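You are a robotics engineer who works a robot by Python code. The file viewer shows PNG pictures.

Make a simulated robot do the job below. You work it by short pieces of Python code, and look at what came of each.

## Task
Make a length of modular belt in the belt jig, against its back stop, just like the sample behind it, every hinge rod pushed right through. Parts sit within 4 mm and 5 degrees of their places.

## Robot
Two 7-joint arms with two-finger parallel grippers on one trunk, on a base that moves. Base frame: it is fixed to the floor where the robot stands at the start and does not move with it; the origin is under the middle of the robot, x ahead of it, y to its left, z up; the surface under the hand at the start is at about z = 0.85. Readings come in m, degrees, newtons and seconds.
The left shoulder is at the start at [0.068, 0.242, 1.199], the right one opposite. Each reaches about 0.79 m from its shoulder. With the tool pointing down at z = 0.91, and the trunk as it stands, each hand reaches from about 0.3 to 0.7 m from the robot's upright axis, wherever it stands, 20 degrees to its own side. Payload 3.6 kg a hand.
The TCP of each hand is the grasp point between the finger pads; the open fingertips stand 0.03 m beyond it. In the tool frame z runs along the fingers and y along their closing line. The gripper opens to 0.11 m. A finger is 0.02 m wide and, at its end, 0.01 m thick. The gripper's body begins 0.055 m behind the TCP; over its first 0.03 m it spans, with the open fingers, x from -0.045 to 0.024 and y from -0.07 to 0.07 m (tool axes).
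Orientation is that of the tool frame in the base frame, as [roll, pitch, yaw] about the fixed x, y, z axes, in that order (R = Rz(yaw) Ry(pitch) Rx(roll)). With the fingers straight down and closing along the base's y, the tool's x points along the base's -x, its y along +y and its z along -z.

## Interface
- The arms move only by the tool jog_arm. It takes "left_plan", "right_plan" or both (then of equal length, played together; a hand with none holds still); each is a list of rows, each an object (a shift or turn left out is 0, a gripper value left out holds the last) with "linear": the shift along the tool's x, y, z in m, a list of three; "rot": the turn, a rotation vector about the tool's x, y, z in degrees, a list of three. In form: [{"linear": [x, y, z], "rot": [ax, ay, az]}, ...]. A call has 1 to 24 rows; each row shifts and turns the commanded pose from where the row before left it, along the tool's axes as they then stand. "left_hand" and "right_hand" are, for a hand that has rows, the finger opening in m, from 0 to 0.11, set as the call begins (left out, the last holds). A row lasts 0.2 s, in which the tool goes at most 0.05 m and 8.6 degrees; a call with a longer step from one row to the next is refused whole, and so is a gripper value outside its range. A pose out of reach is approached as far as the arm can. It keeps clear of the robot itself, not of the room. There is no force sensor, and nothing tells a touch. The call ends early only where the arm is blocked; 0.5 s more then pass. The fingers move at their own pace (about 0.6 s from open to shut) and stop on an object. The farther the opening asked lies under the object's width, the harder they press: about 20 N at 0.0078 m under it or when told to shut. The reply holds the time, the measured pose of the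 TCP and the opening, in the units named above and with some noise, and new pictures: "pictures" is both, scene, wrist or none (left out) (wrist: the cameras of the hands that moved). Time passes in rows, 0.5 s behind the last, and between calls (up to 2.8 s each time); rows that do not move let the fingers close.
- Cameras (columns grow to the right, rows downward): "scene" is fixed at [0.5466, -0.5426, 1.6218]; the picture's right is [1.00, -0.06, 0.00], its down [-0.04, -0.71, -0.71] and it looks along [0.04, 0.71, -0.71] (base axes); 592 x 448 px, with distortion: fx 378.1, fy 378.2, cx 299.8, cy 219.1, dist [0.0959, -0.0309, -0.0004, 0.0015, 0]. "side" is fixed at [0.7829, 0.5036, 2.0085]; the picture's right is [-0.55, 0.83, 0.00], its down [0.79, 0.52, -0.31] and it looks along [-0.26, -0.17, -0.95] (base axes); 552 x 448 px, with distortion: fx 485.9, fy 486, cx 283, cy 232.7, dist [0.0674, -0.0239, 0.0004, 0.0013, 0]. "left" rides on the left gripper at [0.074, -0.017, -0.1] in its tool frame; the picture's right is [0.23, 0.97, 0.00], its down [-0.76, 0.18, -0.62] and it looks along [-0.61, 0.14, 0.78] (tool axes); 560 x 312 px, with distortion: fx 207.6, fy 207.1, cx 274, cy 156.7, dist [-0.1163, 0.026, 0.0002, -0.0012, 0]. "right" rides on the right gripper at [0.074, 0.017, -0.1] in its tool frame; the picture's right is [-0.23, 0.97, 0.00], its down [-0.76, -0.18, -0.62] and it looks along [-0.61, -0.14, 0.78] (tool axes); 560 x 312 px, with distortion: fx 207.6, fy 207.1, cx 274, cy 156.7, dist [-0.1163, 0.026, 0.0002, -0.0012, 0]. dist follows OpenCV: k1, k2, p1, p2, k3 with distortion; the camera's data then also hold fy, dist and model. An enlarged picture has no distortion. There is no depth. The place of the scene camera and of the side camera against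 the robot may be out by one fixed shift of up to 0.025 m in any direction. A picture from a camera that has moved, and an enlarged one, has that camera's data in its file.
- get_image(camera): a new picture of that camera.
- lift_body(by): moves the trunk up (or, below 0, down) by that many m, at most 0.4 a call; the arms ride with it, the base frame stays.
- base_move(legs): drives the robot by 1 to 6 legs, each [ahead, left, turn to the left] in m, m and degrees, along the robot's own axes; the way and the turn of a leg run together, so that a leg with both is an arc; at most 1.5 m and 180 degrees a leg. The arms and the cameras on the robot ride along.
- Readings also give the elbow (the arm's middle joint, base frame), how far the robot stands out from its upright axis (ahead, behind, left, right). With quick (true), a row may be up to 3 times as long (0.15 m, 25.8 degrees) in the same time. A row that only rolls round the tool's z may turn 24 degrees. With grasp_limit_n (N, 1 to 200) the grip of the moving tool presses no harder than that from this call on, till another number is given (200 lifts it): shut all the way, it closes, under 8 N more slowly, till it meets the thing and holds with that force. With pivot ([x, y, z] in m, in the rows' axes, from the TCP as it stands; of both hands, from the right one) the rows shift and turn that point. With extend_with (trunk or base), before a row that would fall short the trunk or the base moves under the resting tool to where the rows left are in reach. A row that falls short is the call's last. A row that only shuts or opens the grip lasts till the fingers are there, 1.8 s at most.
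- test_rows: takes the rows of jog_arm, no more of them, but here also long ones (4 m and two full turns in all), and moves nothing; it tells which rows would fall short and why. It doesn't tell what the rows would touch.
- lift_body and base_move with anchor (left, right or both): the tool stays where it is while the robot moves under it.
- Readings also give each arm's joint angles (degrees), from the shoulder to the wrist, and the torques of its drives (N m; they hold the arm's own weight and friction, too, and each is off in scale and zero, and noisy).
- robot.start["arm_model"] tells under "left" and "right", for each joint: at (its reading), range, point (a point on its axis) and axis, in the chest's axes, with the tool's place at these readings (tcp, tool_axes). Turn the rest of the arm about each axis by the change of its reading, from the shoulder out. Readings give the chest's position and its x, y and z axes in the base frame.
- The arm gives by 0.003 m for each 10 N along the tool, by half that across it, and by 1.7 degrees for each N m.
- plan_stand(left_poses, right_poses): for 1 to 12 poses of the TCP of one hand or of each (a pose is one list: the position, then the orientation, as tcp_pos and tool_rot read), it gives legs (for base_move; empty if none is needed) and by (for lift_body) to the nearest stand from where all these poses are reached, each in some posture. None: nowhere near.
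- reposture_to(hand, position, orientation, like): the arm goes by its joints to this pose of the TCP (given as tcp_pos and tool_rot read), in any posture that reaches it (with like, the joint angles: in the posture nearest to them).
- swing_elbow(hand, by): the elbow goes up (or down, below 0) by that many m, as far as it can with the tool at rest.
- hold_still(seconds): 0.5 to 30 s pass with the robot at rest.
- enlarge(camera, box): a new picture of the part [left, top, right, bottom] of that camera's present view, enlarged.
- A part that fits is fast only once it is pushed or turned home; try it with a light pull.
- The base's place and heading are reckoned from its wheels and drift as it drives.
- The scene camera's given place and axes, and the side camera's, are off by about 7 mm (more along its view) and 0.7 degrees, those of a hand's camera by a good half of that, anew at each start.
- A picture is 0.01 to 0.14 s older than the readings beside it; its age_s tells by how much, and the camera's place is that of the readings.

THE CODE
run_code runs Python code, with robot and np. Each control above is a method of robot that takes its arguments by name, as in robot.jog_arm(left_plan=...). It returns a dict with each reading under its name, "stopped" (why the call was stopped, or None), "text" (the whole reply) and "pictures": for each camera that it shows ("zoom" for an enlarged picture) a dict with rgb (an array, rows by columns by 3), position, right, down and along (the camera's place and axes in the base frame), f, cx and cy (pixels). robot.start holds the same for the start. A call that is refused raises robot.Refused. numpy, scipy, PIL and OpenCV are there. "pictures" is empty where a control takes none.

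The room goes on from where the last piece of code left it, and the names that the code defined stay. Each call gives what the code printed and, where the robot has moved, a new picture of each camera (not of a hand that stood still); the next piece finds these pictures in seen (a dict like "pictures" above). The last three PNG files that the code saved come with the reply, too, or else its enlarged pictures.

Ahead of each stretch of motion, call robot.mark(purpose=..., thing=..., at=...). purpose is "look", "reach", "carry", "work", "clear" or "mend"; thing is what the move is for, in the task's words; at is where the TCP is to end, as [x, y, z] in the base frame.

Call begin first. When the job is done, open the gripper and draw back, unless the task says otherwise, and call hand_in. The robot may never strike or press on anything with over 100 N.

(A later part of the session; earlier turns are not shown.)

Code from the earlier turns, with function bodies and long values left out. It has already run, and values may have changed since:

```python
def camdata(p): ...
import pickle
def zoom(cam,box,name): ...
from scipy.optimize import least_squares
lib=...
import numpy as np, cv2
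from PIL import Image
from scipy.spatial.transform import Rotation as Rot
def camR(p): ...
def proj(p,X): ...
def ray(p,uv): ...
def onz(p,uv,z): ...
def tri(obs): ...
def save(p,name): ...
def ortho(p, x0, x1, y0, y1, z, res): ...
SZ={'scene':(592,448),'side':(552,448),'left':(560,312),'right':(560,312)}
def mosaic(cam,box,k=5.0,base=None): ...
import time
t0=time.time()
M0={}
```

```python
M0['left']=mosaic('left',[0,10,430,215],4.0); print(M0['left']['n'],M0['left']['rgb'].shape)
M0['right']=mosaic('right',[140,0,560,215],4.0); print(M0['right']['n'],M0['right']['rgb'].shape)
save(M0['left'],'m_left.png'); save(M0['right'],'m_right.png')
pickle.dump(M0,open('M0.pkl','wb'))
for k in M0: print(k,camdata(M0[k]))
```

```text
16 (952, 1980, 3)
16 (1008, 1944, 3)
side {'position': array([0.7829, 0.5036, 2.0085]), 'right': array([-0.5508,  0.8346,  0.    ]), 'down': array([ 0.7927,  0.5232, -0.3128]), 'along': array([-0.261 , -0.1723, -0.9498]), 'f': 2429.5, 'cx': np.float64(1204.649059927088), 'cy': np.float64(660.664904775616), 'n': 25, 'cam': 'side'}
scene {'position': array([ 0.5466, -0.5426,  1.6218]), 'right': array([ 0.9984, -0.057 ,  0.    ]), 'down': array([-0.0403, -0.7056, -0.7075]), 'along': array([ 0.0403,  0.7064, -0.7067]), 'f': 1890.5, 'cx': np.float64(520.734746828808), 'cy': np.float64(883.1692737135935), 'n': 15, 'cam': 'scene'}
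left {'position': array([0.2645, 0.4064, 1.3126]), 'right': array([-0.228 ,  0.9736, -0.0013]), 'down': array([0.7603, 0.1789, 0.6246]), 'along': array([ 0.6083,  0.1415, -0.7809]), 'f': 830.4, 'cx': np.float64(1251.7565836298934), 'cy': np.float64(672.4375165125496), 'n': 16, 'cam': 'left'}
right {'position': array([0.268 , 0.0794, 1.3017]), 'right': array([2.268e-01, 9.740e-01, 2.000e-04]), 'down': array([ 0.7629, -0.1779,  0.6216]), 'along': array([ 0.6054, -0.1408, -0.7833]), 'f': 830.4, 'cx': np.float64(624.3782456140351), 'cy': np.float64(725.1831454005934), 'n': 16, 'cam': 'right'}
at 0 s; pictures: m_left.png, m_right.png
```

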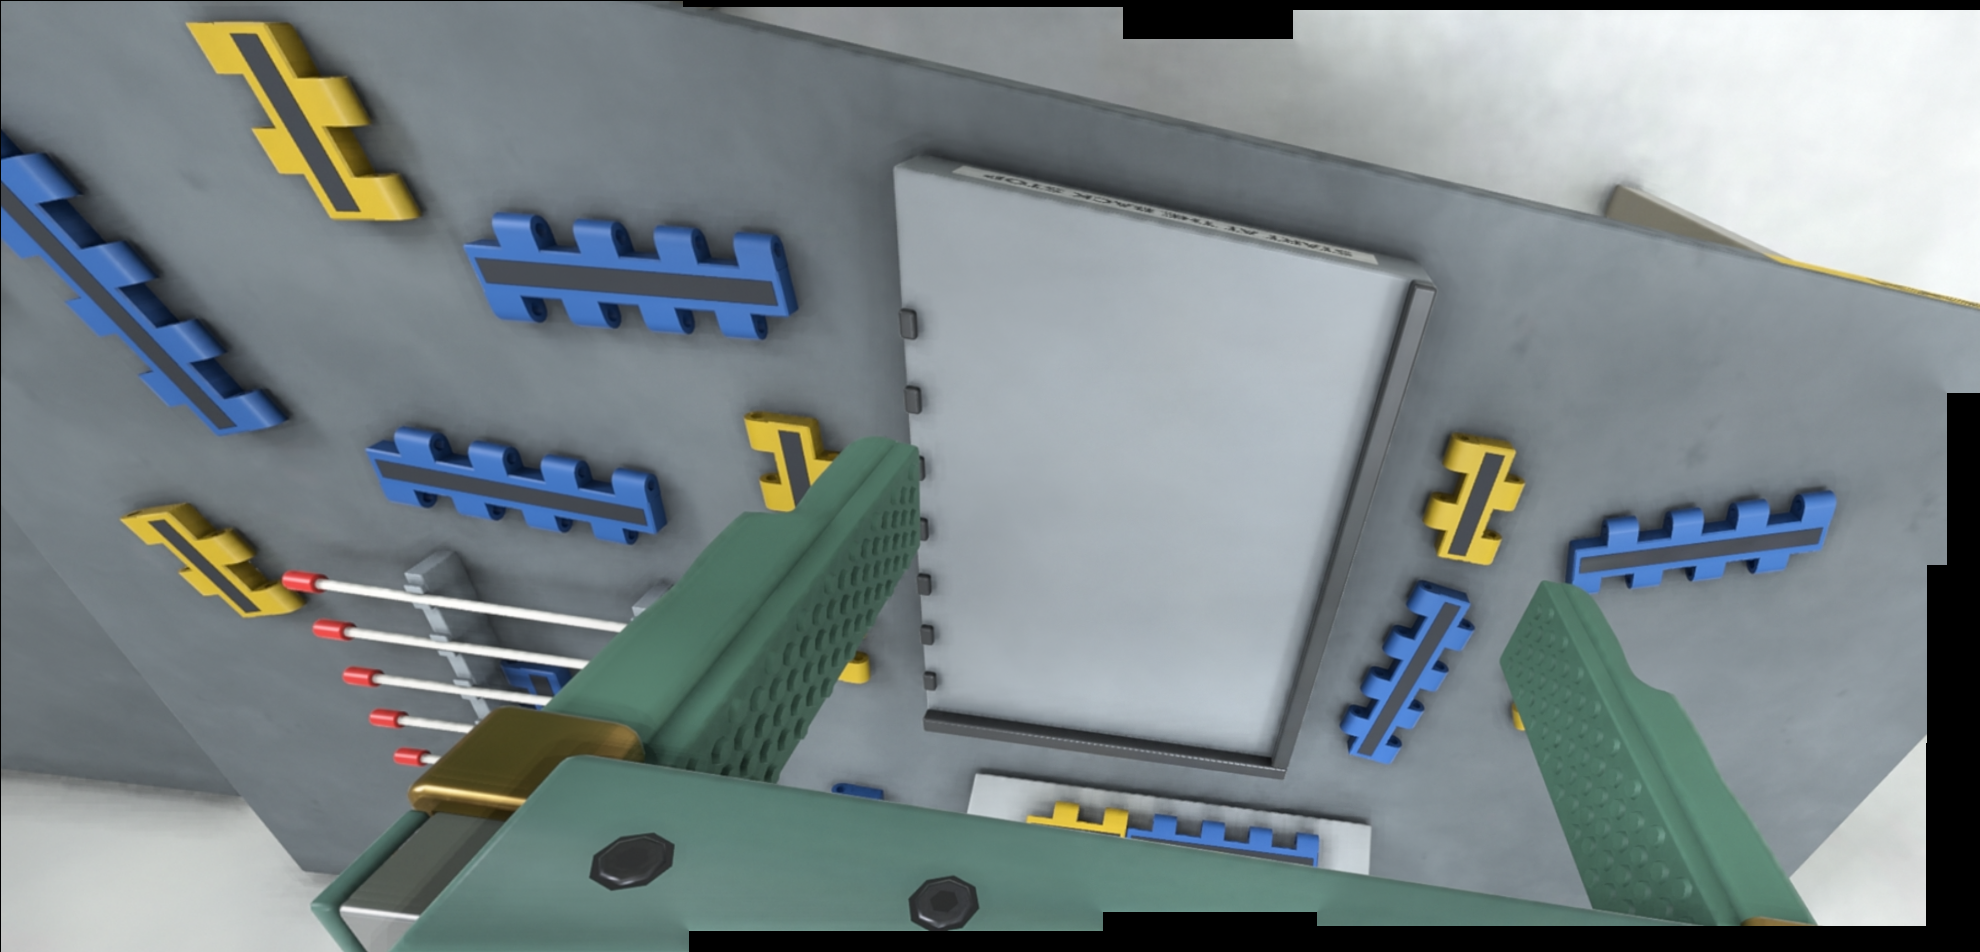

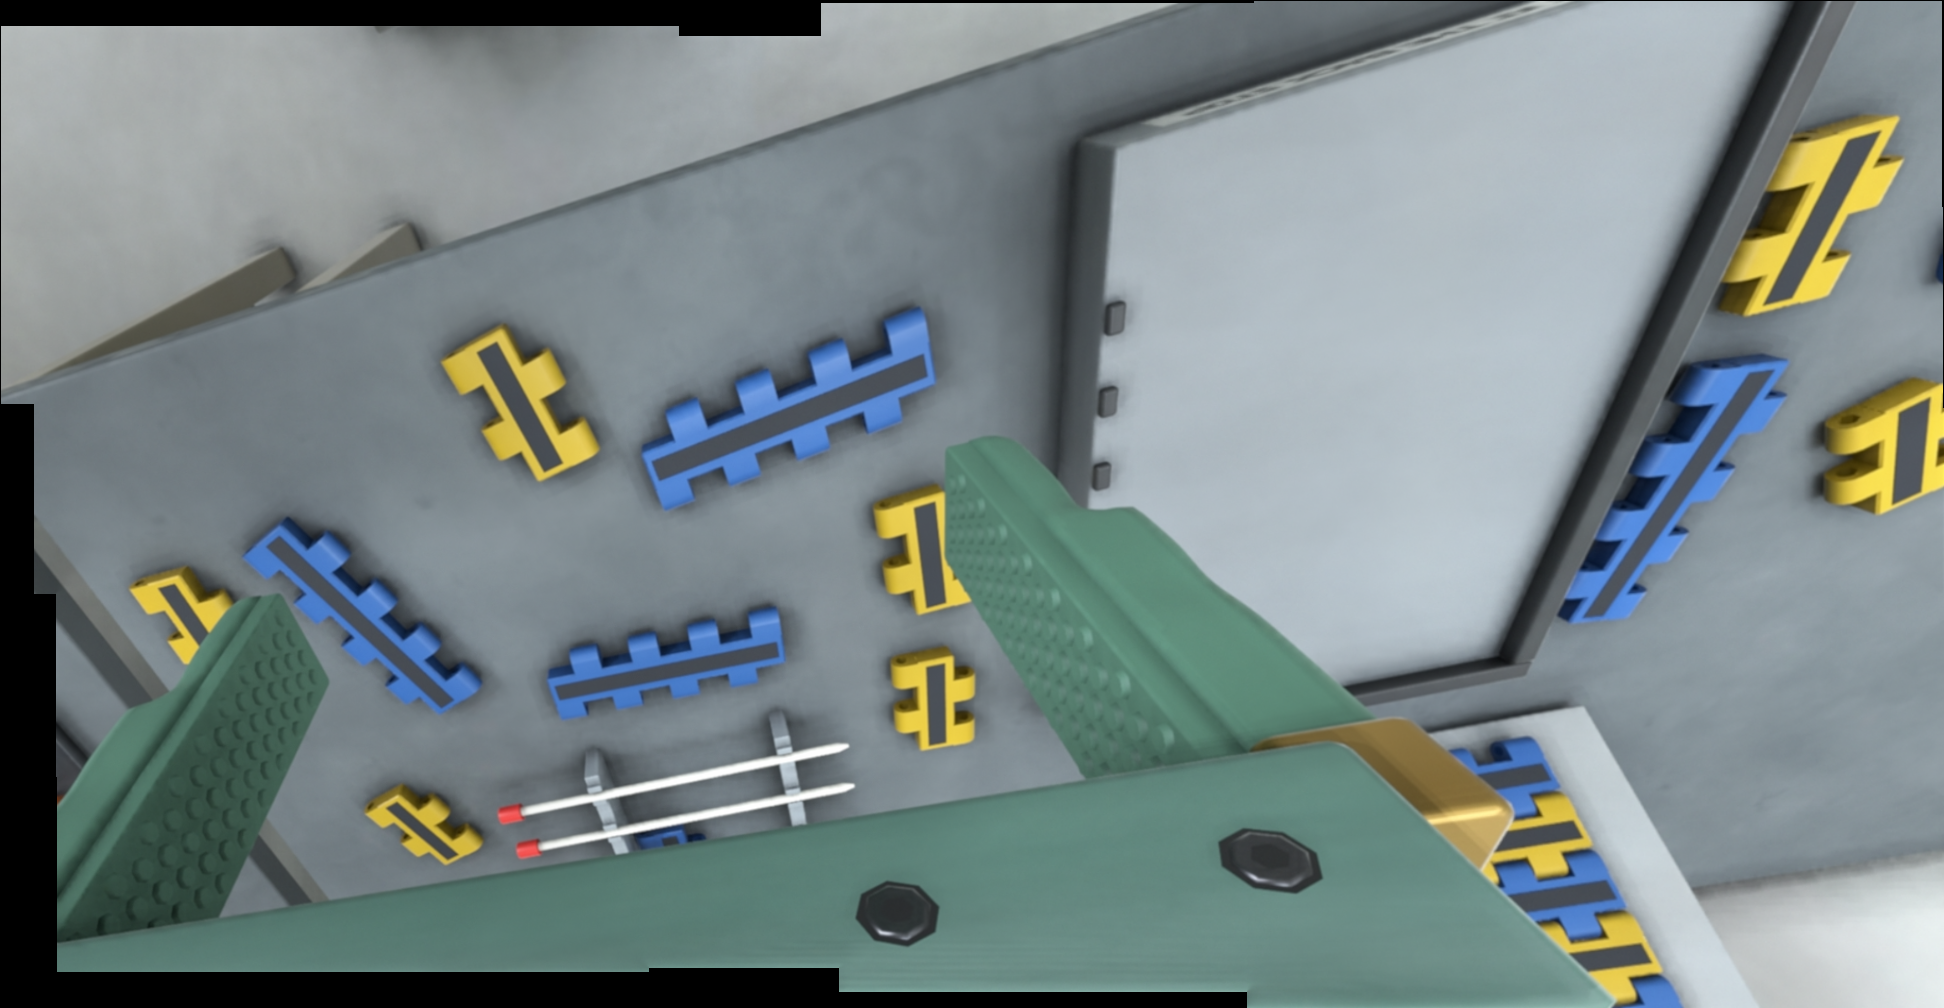

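View /workdir/runs/start0/m_side.png

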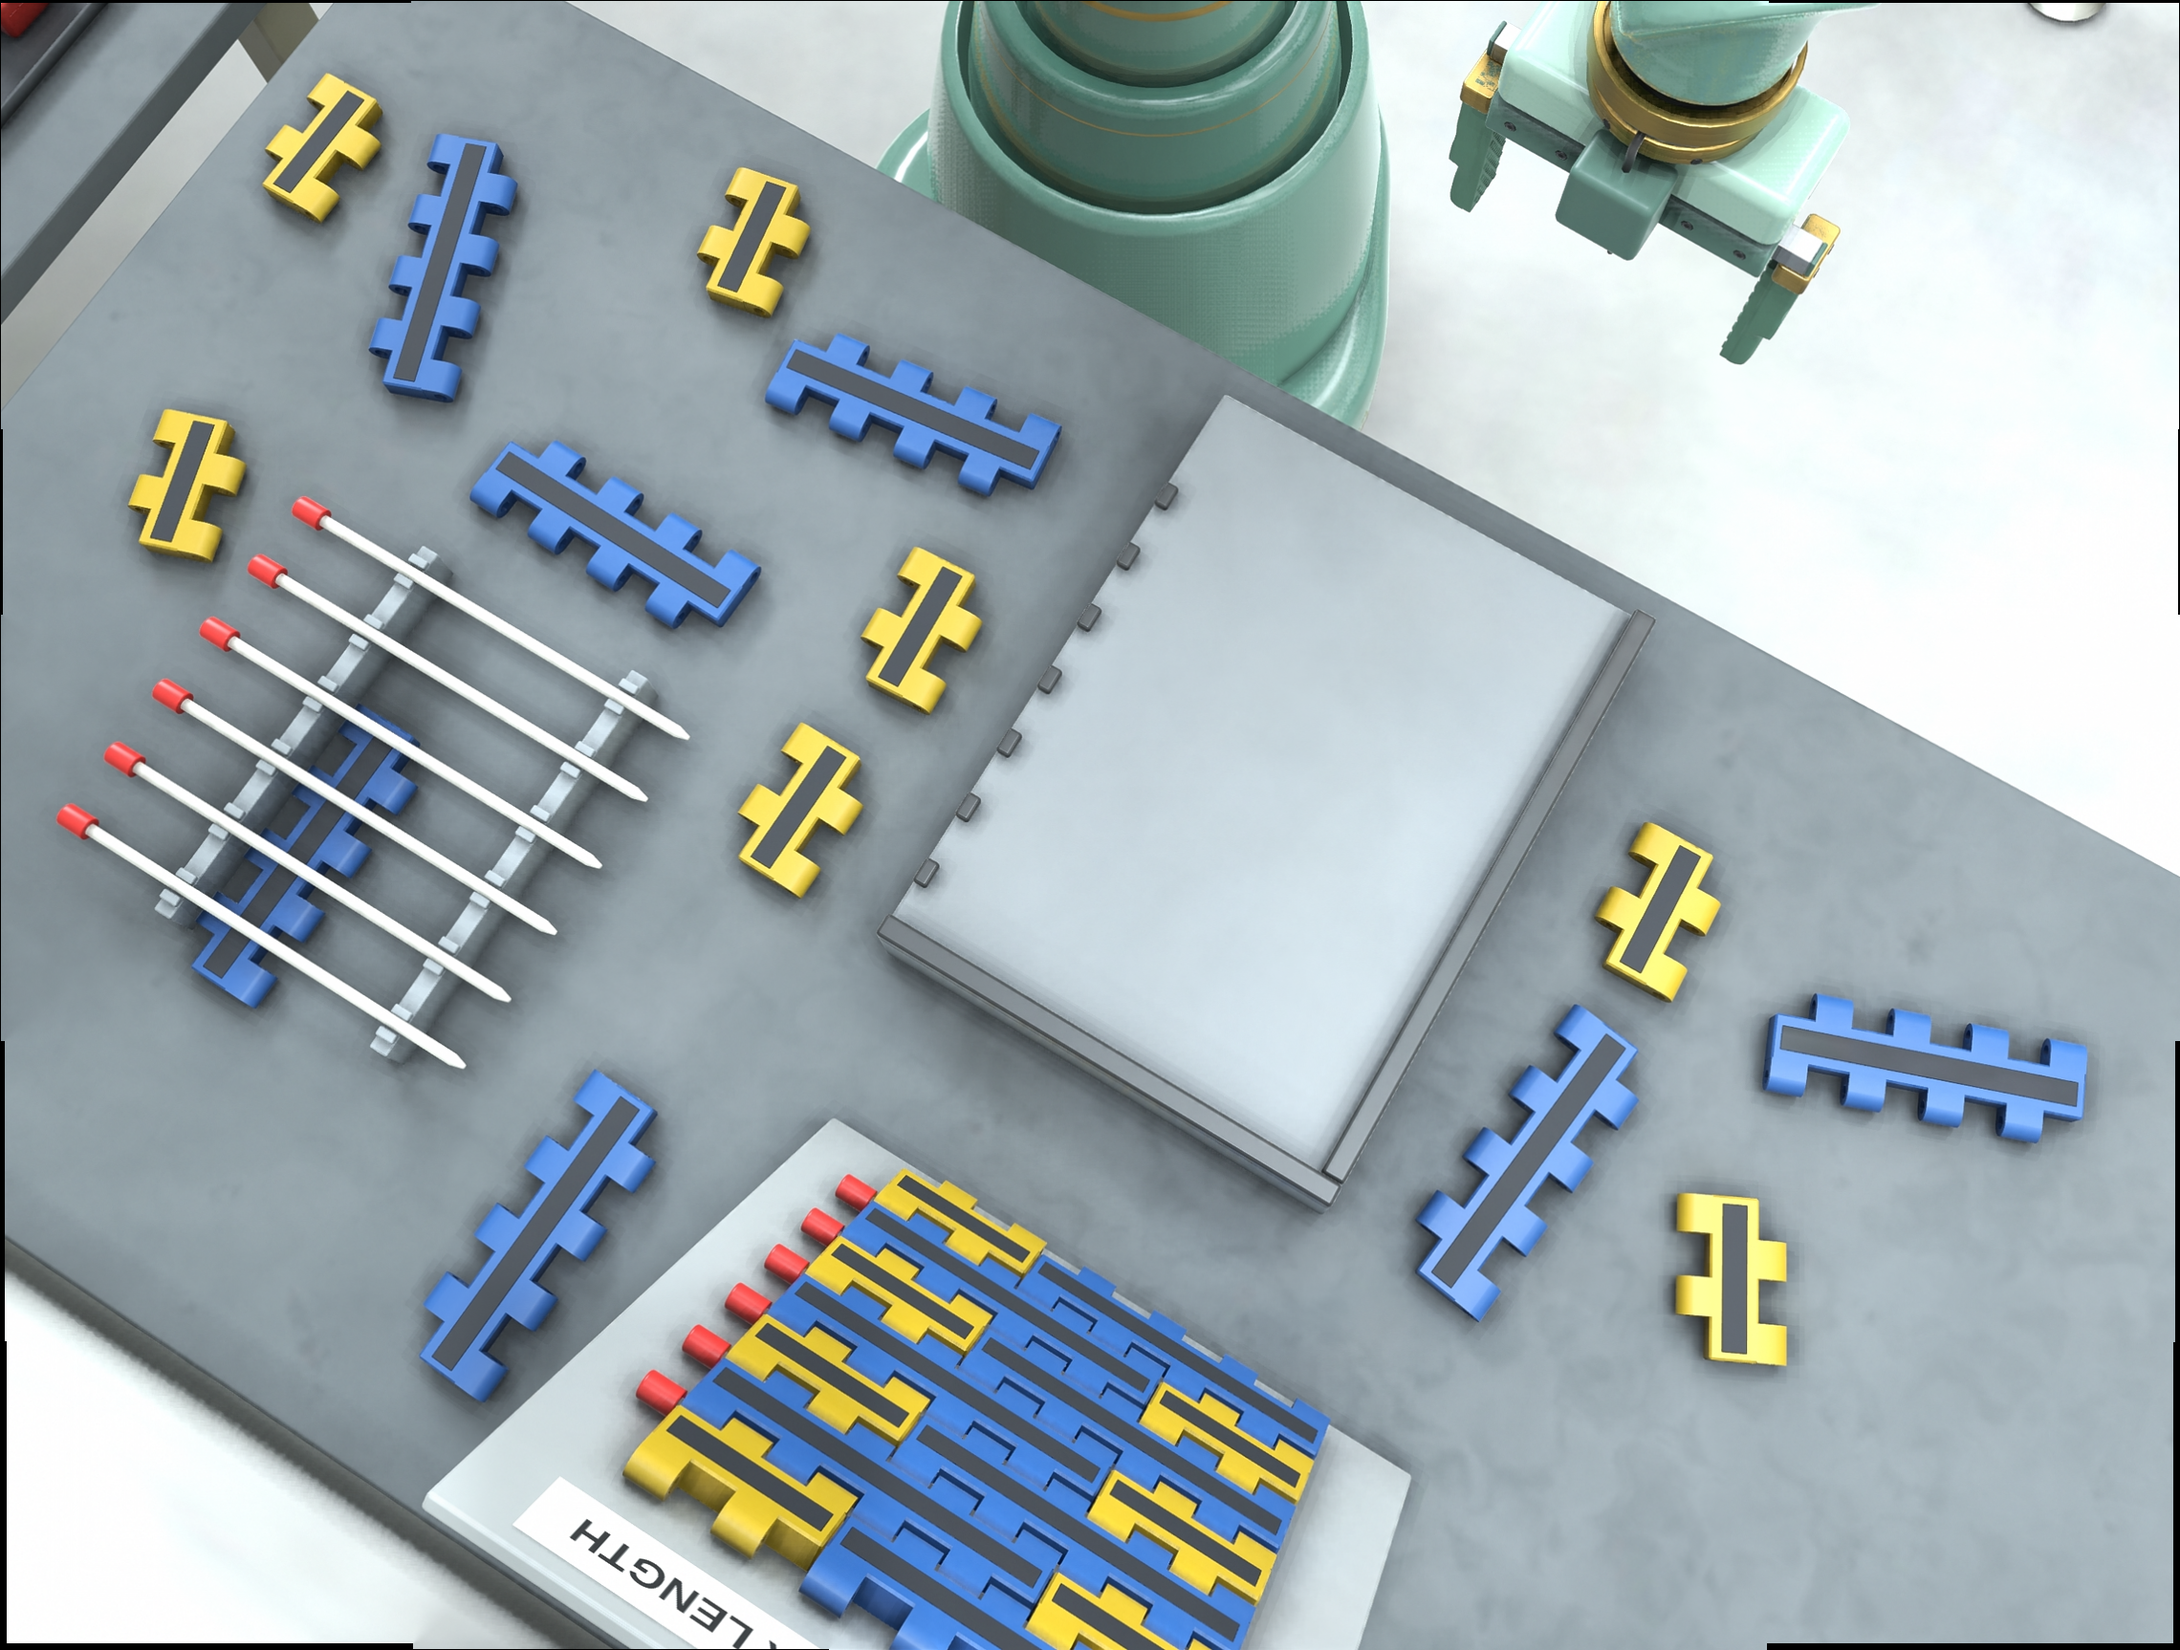

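```python
lib2=r'''
from scipy.ndimage import map_coordinates
def colmasks(img):
    hsv=cv2.cvtColor(img,cv2.COLOR_RGB2HSV).astype(int)
    h,s,v=hsv[...,0],hsv[...,1],hsv[...,2]
    blue=(h>98)&(h<120)&(s>95)&(v>50); yel=(h>17)&(h<35)&(s>100)&(v>70)
    return blue,yel
def find_strips(p,minA=150):
    img=np.asarray(p['rgb']).astype(np.uint8); blue,yel=colmasks(img); out=[]
    for nm,m in (('B',blue),('Y',yel)):
        cs,hi=cv2.findContours(m.astype(np.uint8),cv2.RETR_CCOMP,cv2.CHAIN_APPROX_NONE)
        if hi is None: continue
        for c,h_ in zip(cs,hi[0]):
            if h_[3]<0 or cv2.contourArea(c)<minA: continue
            hull=cv2.convexHull(c)
            if cv2.contourArea(c)/cv2.contourArea(hull)<0.85: continue
            q=None
            for e in np.linspace(1,15,30):
                a=cv2.approxPolyDP(hull,e,True)
                if len(a)==4: q=a[:,0].astype(float); break
            if q is None: continue
            out.append((nm,refine_quad(img,q,nm)))
    return [o for o in out if o[1] is not None]
def feat(img,nm):
    f=img.astype(np.float32)
    return f[...,2] if nm=='B' else 0.5*(f[...,0]+f[...,1])
def refine_quad(img,q,nm,w=3.0):
    x0,y0=np.maximum(q.min(0).astype(int)-12,0); x1,y1=q.max(0).astype(int)+12
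    F=feat(img[y0:y1,x0:x1],nm); q=q-[x0,y0]
    for it in range(3):
        c=q.mean(0); L=[]
        for i in range(4):
            a,b=q[i],q[(i+1)%4]; d=b-a; n=np.array([d[1],-d[0]])/np.linalg.norm(d)
            if n@(a-c)<0: n=-n
            ts=np.linspace(0.15,0.85,max(8,int(np.linalg.norm(d)/2))); s=np.arange(-w,w+.01,0.25)
            P=a+ts[:,None]*d; G=P[:,None,:]+s[None,:,None]*n
            V=map_coordinates(F,[G[...,1],G[...,0]],order=1,mode='nearest')
            g=np.clip(np.diff(V,axis=1),0,None)**2; sm=(s[1:]+s[:-1])/2
            off=(g*sm).sum(1)/np.maximum(g.sum(1),1e-6)
            if np.linalg.norm(d)>30: k=np.polyfit(ts,off,1)
            else: k=np.array([0,0])+np.polyfit(ts,off,1)
            pa=a+n*k[1]; pb=b+n*(k[0]+k[1]); L.append(np.cross([*pa,1],[*pb,1]))
        nq=[]
        for i in range(4):
            x=np.cross(L[i-1],L[i])
            if abs(x[2])<1e-9: return None
            nq.append(x[:2]/x[2])
        q=np.array(nq)
    return q+[x0,y0]
'''
open('lib2.py','w').write(lib2); exec(lib2)
S0={k:find_strips(M0[k]) for k in M0}
for k in S0:
    print(k)
    for nm,q in S0[k]:
        X=onz(M0[k],q,0.866); e=[np.linalg.norm(X[i]-X[(i+1)%4]) for i in range(4)]
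        print(' ',nm,np.round(q.mean(0)),np.round(X.mean(0)[:2],4),np.round(np.array(e)*1000,1))
```

```text
side
  B [1128. 1603.] [0.851  0.5071] [  8.3 168.5   8.3 170.4]
  B [ 918. 1545.] [0.8821 0.4161] [  9.  174.4   8.8 176.3]
  B [1184. 1501.] [0.8024 0.5044] [  7.3 158.1   7.3 159.7]
  B [ 991. 1445.] [0.83   0.4192] [  7.9 163.3   7.7 165. ]
  B [1232. 1414.] [0.7595 0.5021] [  6.5 148.9   6.4 150.3]
  B [1054. 1359.] [0.7841 0.4219] [  7.  153.5   6.8 155. ]
  B [ 560. 1290.] [0.8819 0.2173] [ 12.1 145.2  12.1 145.2]
  B [1598. 1214.] [0.5917 0.5954] [ 12.1 144.8  12.1 144.7]
  B [2017. 1115.] [0.4462 0.7352] [144.6  12.2 144.5  12. ]
  B [641. 554.] [0.5777 0.0281] [ 12.2 145.5  12.1 145.5]
  B [954. 428.] [0.4348 0.12  ] [ 12.2 145.3  12.1 145.4]
  B [460. 274.] [ 0.5047 -0.1461] [145.4  12.2 145.5  12.2]
  Y [1240. 1603.] [0.8238 0.549 ] [77.   7.7 77.7  7.6]
  Y [ 784. 1540.] [0.9132 0.3665] [ 9.5 85.2  9.4 86.1]
  Y [1286. 1505.] [0.7784 0.5439] [72.3  6.8 73.1  6.7]
  Y [ 870. 1438.] [0.8573 0.373 ] [ 8.4 79.6  8.2 80.4]
  Y [ 944. 1350.] [0.8083 0.3787] [ 7.3 74.7  7.2 75.4]
  Y [1814. 1337.] [0.5861 0.7047] [11.9 68.3 11.9 68.4]
  Y [1008. 1274.] [0.765  0.3837] [ 6.5 70.3  6.4 70.9]
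  Y [1736.  951.] [0.4506 0.5876] [12.  68.3 12.  68.3]
  Y [835. 844.] [0.6448 0.1985] [12.  68.4 12.  68.4]
  Y [962. 655.] [0.5324 0.1944] [12.  68.4 12.  68.5]
  Y [190. 503.] [ 0.6813 -0.1783] [68.6 12.  68.6 12.1]
  Y [786. 247.] [ 0.3991 -0.0128] [68.5 12.1 68.5 12. ]
  Y [333. 148.] [ 0.4844 -0.249 ] [68.5 12.  68.5 12.1]
scene
  B [ 362. 1454.] [ 0.5029 -0.1328] [148.8  12.4 148.8  12.4]
  B [ 519. 1128.] [0.5787 0.0437] [ 12.4 147.7  12.4 147.6]
  B [237. 999.] [0.433  0.1378] [147.2  12.4 147.4  12.4]
  B [1036.  838.] [0.8901 0.2331] [148.1  12.2 147.9  12.2]
  B [297. 390.] [0.4482 0.7583] [ 12.2 145.8  12.3 146. ]
  B [820. 535.] [0.8162 0.5459] [161.4  19.4 159.1  21.3]
  B [759. 511.] [0.7784 0.5763] [155.2  18.6 153.2  20.1]
  B [899. 439.] [0.8954 0.6648] [179.   23.7 176.1  26.1]
  B [831. 421.] [0.8497 0.692 ] [171.2  22.2 168.6  24.4]
  B [985. 336.] [0.9935 0.812 ] [200.3  29.7 196.6  32.7]
  B [909. 324.] [0.9371 0.8338] [189.4  28.1 186.7  30.2]
  B [992. 220.] [1.0466 1.0115] [213.5  35.3 209.7  38.3]
  Y [ 313. 1698.] [ 0.4817 -0.2372] [12.3 70.3 12.3 70.4]
  Y [ 791. 1503.] [ 0.6838 -0.1667] [70.1 12.3 70.1 12.3]
  Y [ 144. 1205.] [0.3956 0.0033] [12.2 70.1 12.1 70. ]
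  Y [421. 888.] [0.5333 0.2125] [69.9 12.1 69.9 12.1]
  Y [623. 875.] [0.6483 0.2158] [68.6 12.3 70.6 12.1]
  Y [794. 614.] [0.7838 0.4546] [72.9 17.4 71.6 18.4]
  Y [295. 497.] [0.4519 0.6099] [12.2 69.5 12.  69.6]
  Y [872. 521.] [0.8557 0.558 ] [80.  21.2 79.1 21.9]
  Y [782. 434.] [0.8105 0.6732] [76.4 20.9 75.1 22. ]
  Y [483. 405.] [0.5905 0.7265] [69.3 12.1 69.1 12.1]
  Y [957. 421.] [0.9439 0.685 ] [89.8 26.  87.6 27.7]
  Y [855. 342.] [0.889  0.8056] [84.2 25.8 82.7 26.9]
  Y [1049.  312.] [1.0546 0.8443] [100.5  33.4  98.5  34.9]
  Y [933. 242.] [0.9862 0.969 ] [94.5 32.2 92.3 34. ]
left
  B [1408.  679.] [0.5982 0.5935] [142.6  11.7 142.5  11.7]
  B [1700.  550.] [0.4558 0.7329] [ 11.8 142.8  11.8 142.8]
  B [512. 492.] [0.5801 0.0345] [143.1  11.7 143.   11.7]
  B [627. 282.] [0.4399 0.1263] [143.1  11.9 143.   11.9]
  Y [488. 759.] [ 0.8258 -0.053 ] [24.2 38.  52.9 16. ]
  Y [204. 566.] [ 0.6805 -0.1697] [11.6 67.2 11.4 67.3]
  Y [1475.  504.] [0.4591 0.5872] [67.1 11.6 67.2 11.6]
  Y [295. 122.] [ 0.4037 -0.0042] [11.7 67.5 11.6 67.4]
right
  B [360. 622.] [ 0.4947 -0.136 ] [ 11.7 143.5  11.6 143.5]
  B [1677.  494.] [0.5847 0.5996] [143.3  11.7 143.4  11.8]
  B [790. 418.] [0.4268 0.1279] [ 11.8 144.   11.7 144.1]
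  Y [422. 831.] [ 0.6691 -0.1683] [11.2 67.1 11.2 67.1]
  Y [936. 704.] [0.6353 0.2045] [67.  11.5 67.  11.5]
  Y [930. 555.] [0.524  0.2011] [67.3 11.6 67.4 11.6]
  Y [1910.  451.] [0.5799 0.7086] [67.1 11.7 67.2 11.7]
  Y [520. 407.] [ 0.3908 -0.0036] [11.7 67.7 11.6 67.7]
  Y [1821.  218.] [0.4446 0.5932] [67.7 11.7 67.6 11.7]
at 0 s; pictures: none, as the robot has not moved
```

```python
mods0={'B1':(0.4348,0.12),'B2':(0.5777,0.0281),'B3':(0.5047,-0.1461),'B4':(0.8819,0.2173),'B5':(0.5917,0.5954),'B6':(0.4462,0.7352),
'Y1':(0.5324,0.1944),'Y2':(0.6448,0.1985),'Y3':(0.3991,-0.0128),'Y4':(0.4844,-0.249),'Y5':(0.6813,-0.1783),'Y6':(0.4506,0.5876),'Y7':(0.5861,0.7047)}
names=list(mods0)
def rect(x,y,th,L,W,z):
    u=np.array([np.cos(th),np.sin(th),0]); v=np.array([-np.sin(th),np.cos(th),0]); c=np.array([x,y,z])
    return np.array([c+u*L/2+v*W/2,c-u*L/2+v*W/2,c-u*L/2-v*W/2,c+u*L/2-v*W/2])
obs=[];th0={}
for k in ['side','scene','left','right']:
    for nm,q in S0[k]:
        X=onz(M0[k],q,0.866); c=X.mean(0)[:2]
        n=min(names,key=lambda n:np.linalg.norm(c-mods0[n]))
        if np.linalg.norm(c-mods0[n])>0.03 or n[0]!=nm: continue
        e=[X[(i+1)%4]-X[i] for i in range(4)]; d=max(e,key=np.linalg.norm); th=np.arctan2(d[1],d[0])%np.pi
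        if n not in th0: th0[n]=th
        Rr=rect(c[0],c[1],th0[n],np.linalg.norm(d),0.012,0.866)
        idx=[np.argmin(np.linalg.norm(X-r_,axis=1)) for r_ in Rr]
        assert len(set(idx))==4
        obs.append((k,n,q[idx]))
def corr(p,d):
    q=dict(p); R=Rot.from_rotvec(d[3:6]).as_matrix()
    q['position']=np.asarray(p['position'])+d[:3]
    for a in ('right','down','along'): q[a]=R@np.asarray(p[a])
    return q
cams=['side','scene','left','right']
def unpack(x):
    cd={k:x[6*i:6*i+6] for i,k in enumerate(cams)}; sh=x[24:27]; z,LB,LY,W=x[27:31]
    mp={n:x[31+3*i:34+3*i] for i,n in enumerate(names)}
    return cd,sh,z,LB,LY,W,mp
def res(x):
    cd,sh,z,LB,LY,W,mp=unpack(x); C={k:corr(M0[k],cd[k]) for k in cams}; r=[]
    for k,n,q in obs:
        r.append(((proj(C[k],rect(*mp[n],LB if n[0]=='B' else LY,W,z))-q)/0.5).ravel())
    for k in ('side','scene'): r+= [(cd[k][:3]-sh)/0.005, cd[k][3:]/np.radians(0.5)]
    for k in ('left','right'): r+= [cd[k][:3]/0.0028, cd[k][3:]/np.radians(0.3)]
    r.append(sh/0.012)
    return np.concatenate(r)
x0=np.r_[np.zeros(27),0.866,0.144,0.068,0.012,np.concatenate([[*mods0[n],th0[n]] for n in names])]
sol=least_squares(res,x0,loss='soft_l1',x_scale='jac')
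cd,sh,zt,LB,LY,SW,mp=unpack(sol.x)
cov=np.linalg.inv(sol.jac.T@sol.jac); sd=np.sqrt(np.diag(cov))
for k in cams: print(k,np.round(cd[k][:3]*1000,1),np.round(np.degrees(cd[k][3:]),2))
print(sh,zt,LB,LY,SW,sd[27:34])
for n in names: print(n,np.round(mp[n][:2],4),round(np.degrees(mp[n][2]),2))
rr=res(sol.x); 
for i,(k,n,q) in enumerate(obs): print(k,n,round(float(np.sqrt((rr[8*i:8*i+8]**2).mean())*0.5),2),end='; ')
C0={k:corr(M0[k],cd[k]) for k in cams}
```

```text
side [ 1.2 -3.9 -7. ] [ 0.27  0.01 -0.37]
scene [ -1.9   1.6 -28.3] [ 0.49 -0.07 -0.03]
left [-6.6  1.   2.6] [ 0.06 -0.01  0.17]
right [ 7.  -0.9 -1.7] [-0.08 -0.23 -0.06]
[-0.00033636 -0.00104547 -0.01147681] 0.8649998231402134 0.14409182683596183 0.06789003357528917 0.011887914680255775 [4.02619781e-03 9.41896409e-04 4.46309017e-04 8.92851991e-05
 6.99927512e-03 2.29374201e-03 3.32311713e-03]
B1 [0.4356 0.1262] 98.98
B2 [0.577  0.0342] 90.51
B3 [ 0.5036 -0.1379] 22.75
B4 [0.8803 0.2199] 179.54
B5 [0.5941 0.5976] 174.52
B6 [0.45   0.7378] 111.93
Y1 [0.533  0.1994] 5.4
Y2 [0.6447 0.2027] 1.14
Y3 [ 0.3995 -0.0053] 12.78
Y4 [ 0.483  -0.2394] 2.39
Y5 [ 0.6787 -0.1708] 20.87
Y6 [0.4537 0.5908] 3.09
Y7 [0.5892 0.7065] 28.29
side B4 0.19; side B5 0.14; side B6 0.17; side B2 0.15; side B1 0.16; side B3 0.15; side Y7 0.15; side Y6 0.1; side Y2 0.1; side Y1 0.13; side Y5 0.12; side Y3 0.1; side Y4 0.09; scene B3 0.17; scene B2 0.18; scene B1 0.13; scene B4 0.09; scene B6 0.15; scene Y4 0.13; scene Y5 0.11; scene Y3 0.12; scene Y1 0.11; scene Y2 0.92; scene Y6 0.1; scene Y7 0.07; left B5 0.15; left B6 0.05; left B2 0.14; left B1 0.09; left Y5 0.2; left Y6 0.14; left Y3 0.11; right B3 0.24; right B5 0.26; right B1 0.11; right Y5 0.35; right Y2 0.31; right Y1 0.25; right Y7 0.32; right Y3 0.2; right Y6 0.31;
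at 0 s; pictures: none, as the robot has not moved
```

```python
def crop(p,X,half,scale=4,grid=True):
    uv=proj(p,X)[0]; x0,y0=int(round(uv[0]-half)),int(round(uv[1]-half))
    M=np.array([[scale,0,-x0*scale],[0,scale,-y0*scale]],float)
    img=cv2.warpAffine(np.asarray(p['rgb']).astype(np.uint8),M,(2*half*scale,2*half*scale),flags=cv2.INTER_CUBIC)
    q=dict(p); q.update(rgb=img,f=p['f']*scale,cx=(p['cx']-x0)*scale,cy=(p['cy']-y0)*scale)
    if 'fy' in q: q['fy']=p['fy']*scale
    return q
def draw(p,polys,col=(255,0,0),closed=True):
    img=np.ascontiguousarray(p['rgb']).copy()
    for P in polys:
        uv=proj(p,P); cv2.polylines(img,[np.round(uv*16).astype(np.int32)],closed,col,1,cv2.LINE_AA,4)
    q=dict(p); q['rgb']=img; return q
K={}
K['m1']=crop(C0['scene'],[*mp['B2'][:2],0.86],150,4); save(K['m1'],'k1.png')
K['m2']=crop(C0['scene'],[*mp['Y4'][:2],0.86],130,4); save(K['m2'],'k2.png')
K['m3']=crop(C0['side'],[*mp['Y7'][:2],0.86],110,5); save(K['m3'],'k3.png')
```

```text
at 0 s; pictures: k1.png, k2.png, k3.png
```

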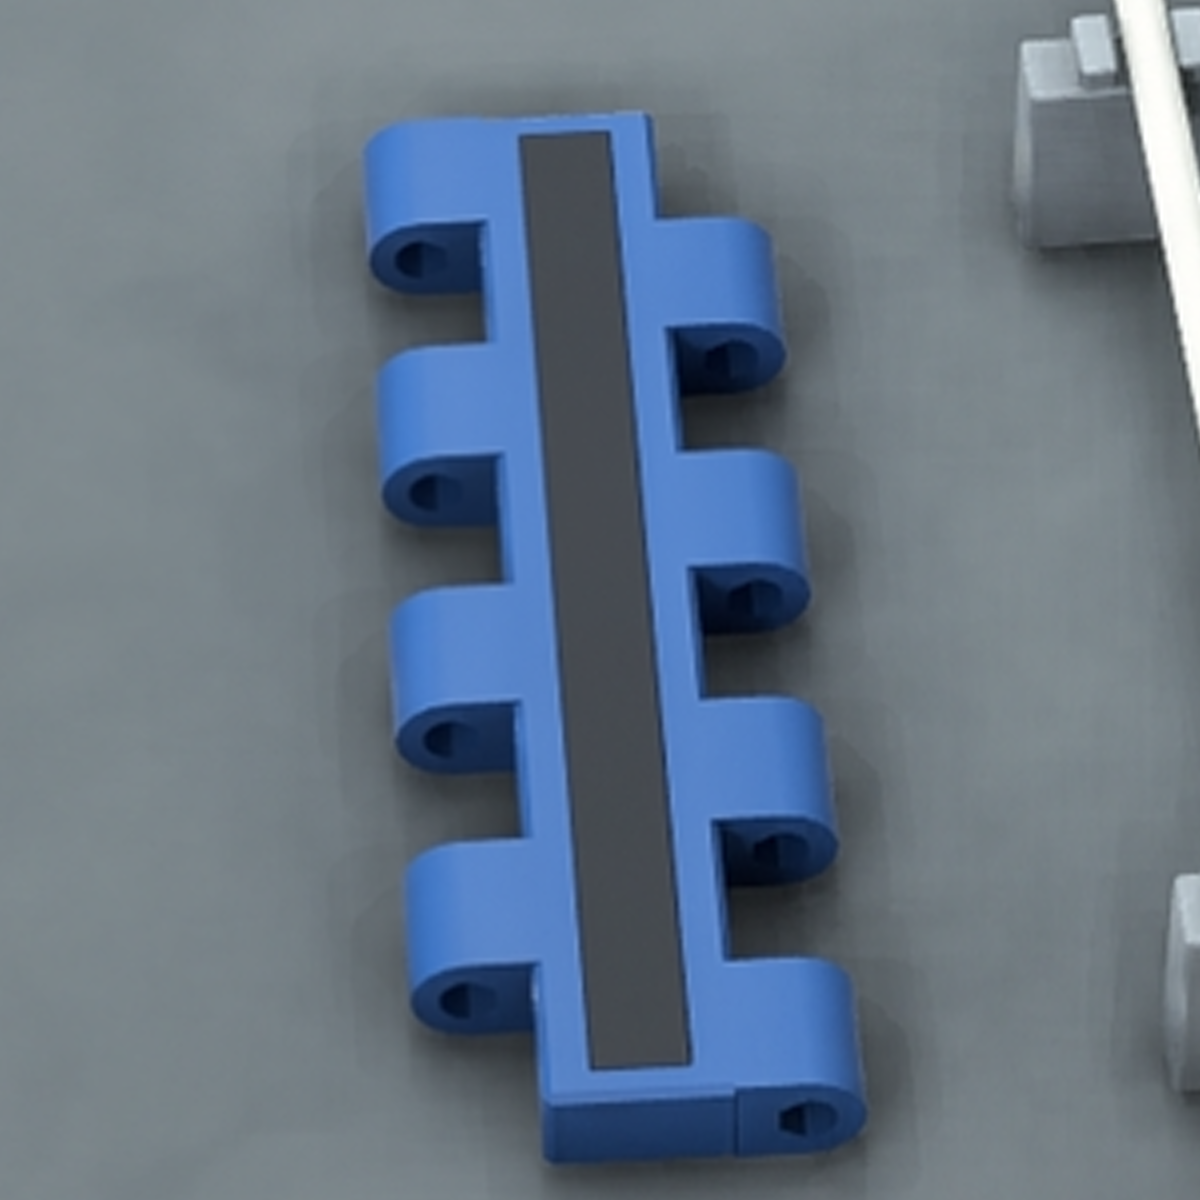

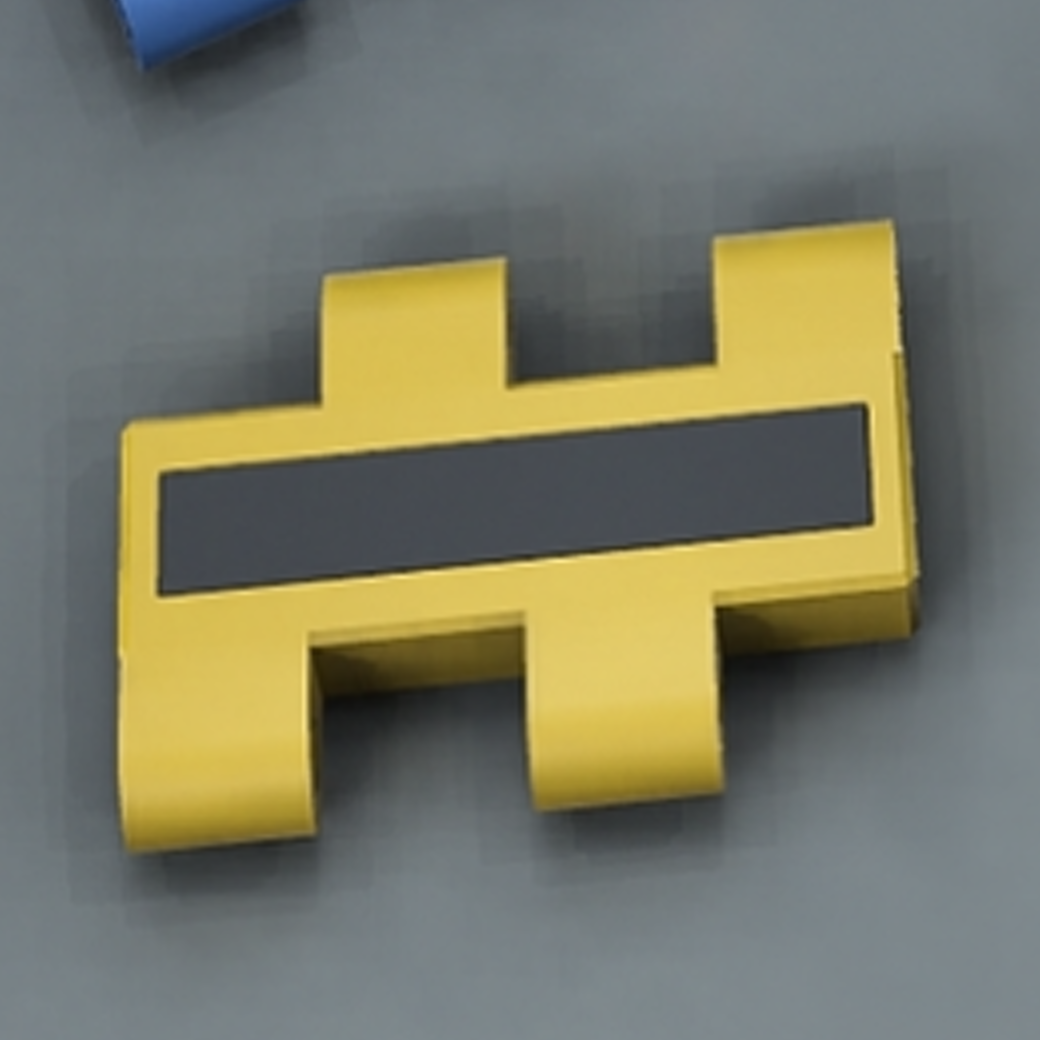

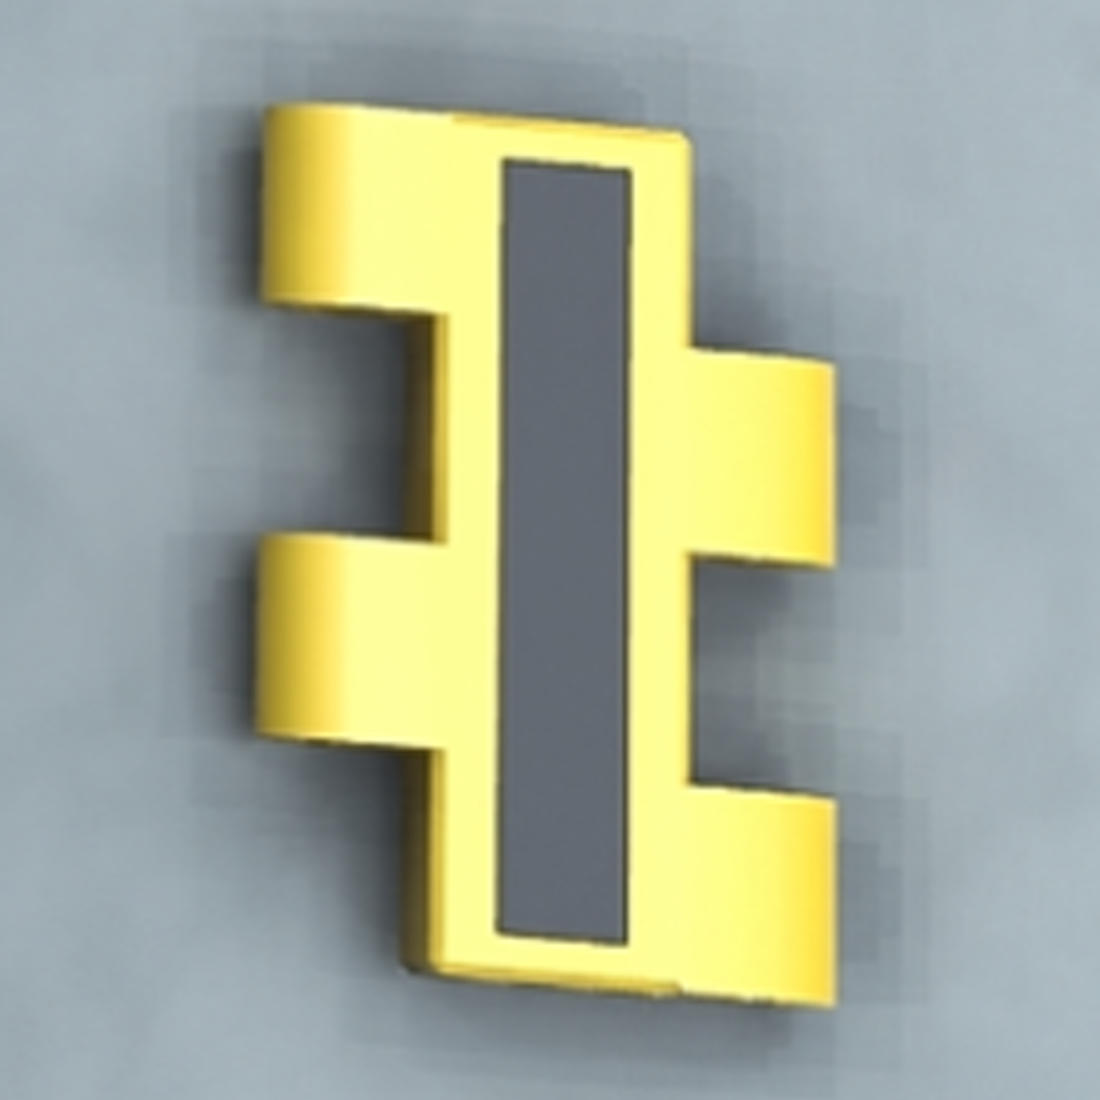

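```python
def local(X,n):
    x,y,th=mp[n]; d=np.atleast_2d(X)-[x,y,zt]
    return np.round(1000*np.c_[d[:,0]*np.cos(th)+d[:,1]*np.sin(th),-d[:,0]*np.sin(th)+d[:,1]*np.cos(th),d[:,2]],2)
print(local(onz(K['m3'],[(350,105),(350,305),(445,315),(445,545),(345,537),(345,741),(445,749),(690,348),(690,552),(690,783),(760,790),(760,998),(690,140)],zt-0.0003),'Y7'))
print(local(onz(K['m3'],[(262,200),(258,640),(835,460),(837,900)],zt-0.008),'Y7'))
def onplane(p,uv,P0,n):
    d=ray(p,uv); o=np.asarray(p['position']); return o+d*(((np.asarray(P0)-o)@n)/(d@n))[:,None]
x,y,th=mp['B2']; u=np.array([np.cos(th),np.sin(th),0])
print(local(onplane(K['m1'],[(550,1105),(552,1162),(735,1090),(737,1154),(808,1118),(780,1118),(836,1116),(808,1100),(808,1136),(866,1116),(810,1086),(810,1151)],np.array([x,y,zt])-u*0.0755,u),'B2'))
print(local(onplane(K['m1'],[(467,998),(439,999),(495,997),(411,999),(467,966),(467,1032)],np.array([x,y,zt])-u*0.056,u),'B2'))
def pair(X,name,half=60,scale=5):
    a=crop(C0['side'],X,half,scale); b=crop(C0['scene'],X,half,scale)
    K[name]=(a,b); return np.hstack([a['rgb'],b['rgb']])
ims=[pair([0.66,0.26,0.89],'j1'),pair([0.66,0.50,0.89],'j2')]
save(np.vstack(ims),'k1.png')
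ims=[pair([0.38,0.26,0.89],'j3',90,4),pair([0.35,0.50,0.89],'j4',90,4)]
save(np.vstack(ims),'k2.png')
```

```text
[[-37.52 -19.59  -0.3 ]
 [-19.75 -19.39  -0.3 ]
 [-19.59 -10.78  -0.3 ]
 [  0.62 -10.61  -0.3 ]
 [  0.68 -19.63  -0.3 ]
 [ 18.41 -19.43  -0.3 ]
 [ 18.36 -10.46  -0.3 ]
 [-18.53  11.44  -0.3 ]
 [ -0.61  11.48  -0.3 ]
 [ 19.47  11.52  -0.3 ]
 [ 19.55  17.79  -0.3 ]
 [ 37.43  17.8   -0.3 ]
 [-36.98  11.4   -0.3 ]]
[[-29.08 -25.82  -8.  ]
 [  9.88 -25.67  -8.  ]
 [-10.32  26.58  -8.  ]
 [ 28.15  26.7   -8.  ]]
[[-75.5   10.69  -1.34]
 [-75.5   10.52 -12.82]
 [-75.5  -10.6   -0.4 ]
 [-75.5  -10.99 -13.3 ]
 [-75.5  -19.13  -6.81]
 [-75.5  -15.88  -6.5 ]
 [-75.5  -22.38  -6.72]
 [-75.5  -19.06  -3.2 ]
 [-75.5  -19.2  -10.45]
 [-75.5  -25.86  -7.06]
 [-75.5  -19.24  -0.43]
 [-75.5  -19.49 -13.51]]
[[-56.    19.28  -7.15]
 [-56.    22.56  -7.05]
 [-56.    15.99  -7.26]
 [-56.    25.84  -6.74]
 [-56.    19.2   -0.8 ]
 [-56.    19.36 -13.98]]
at 0 s; pictures: k1.png, k2.png
```

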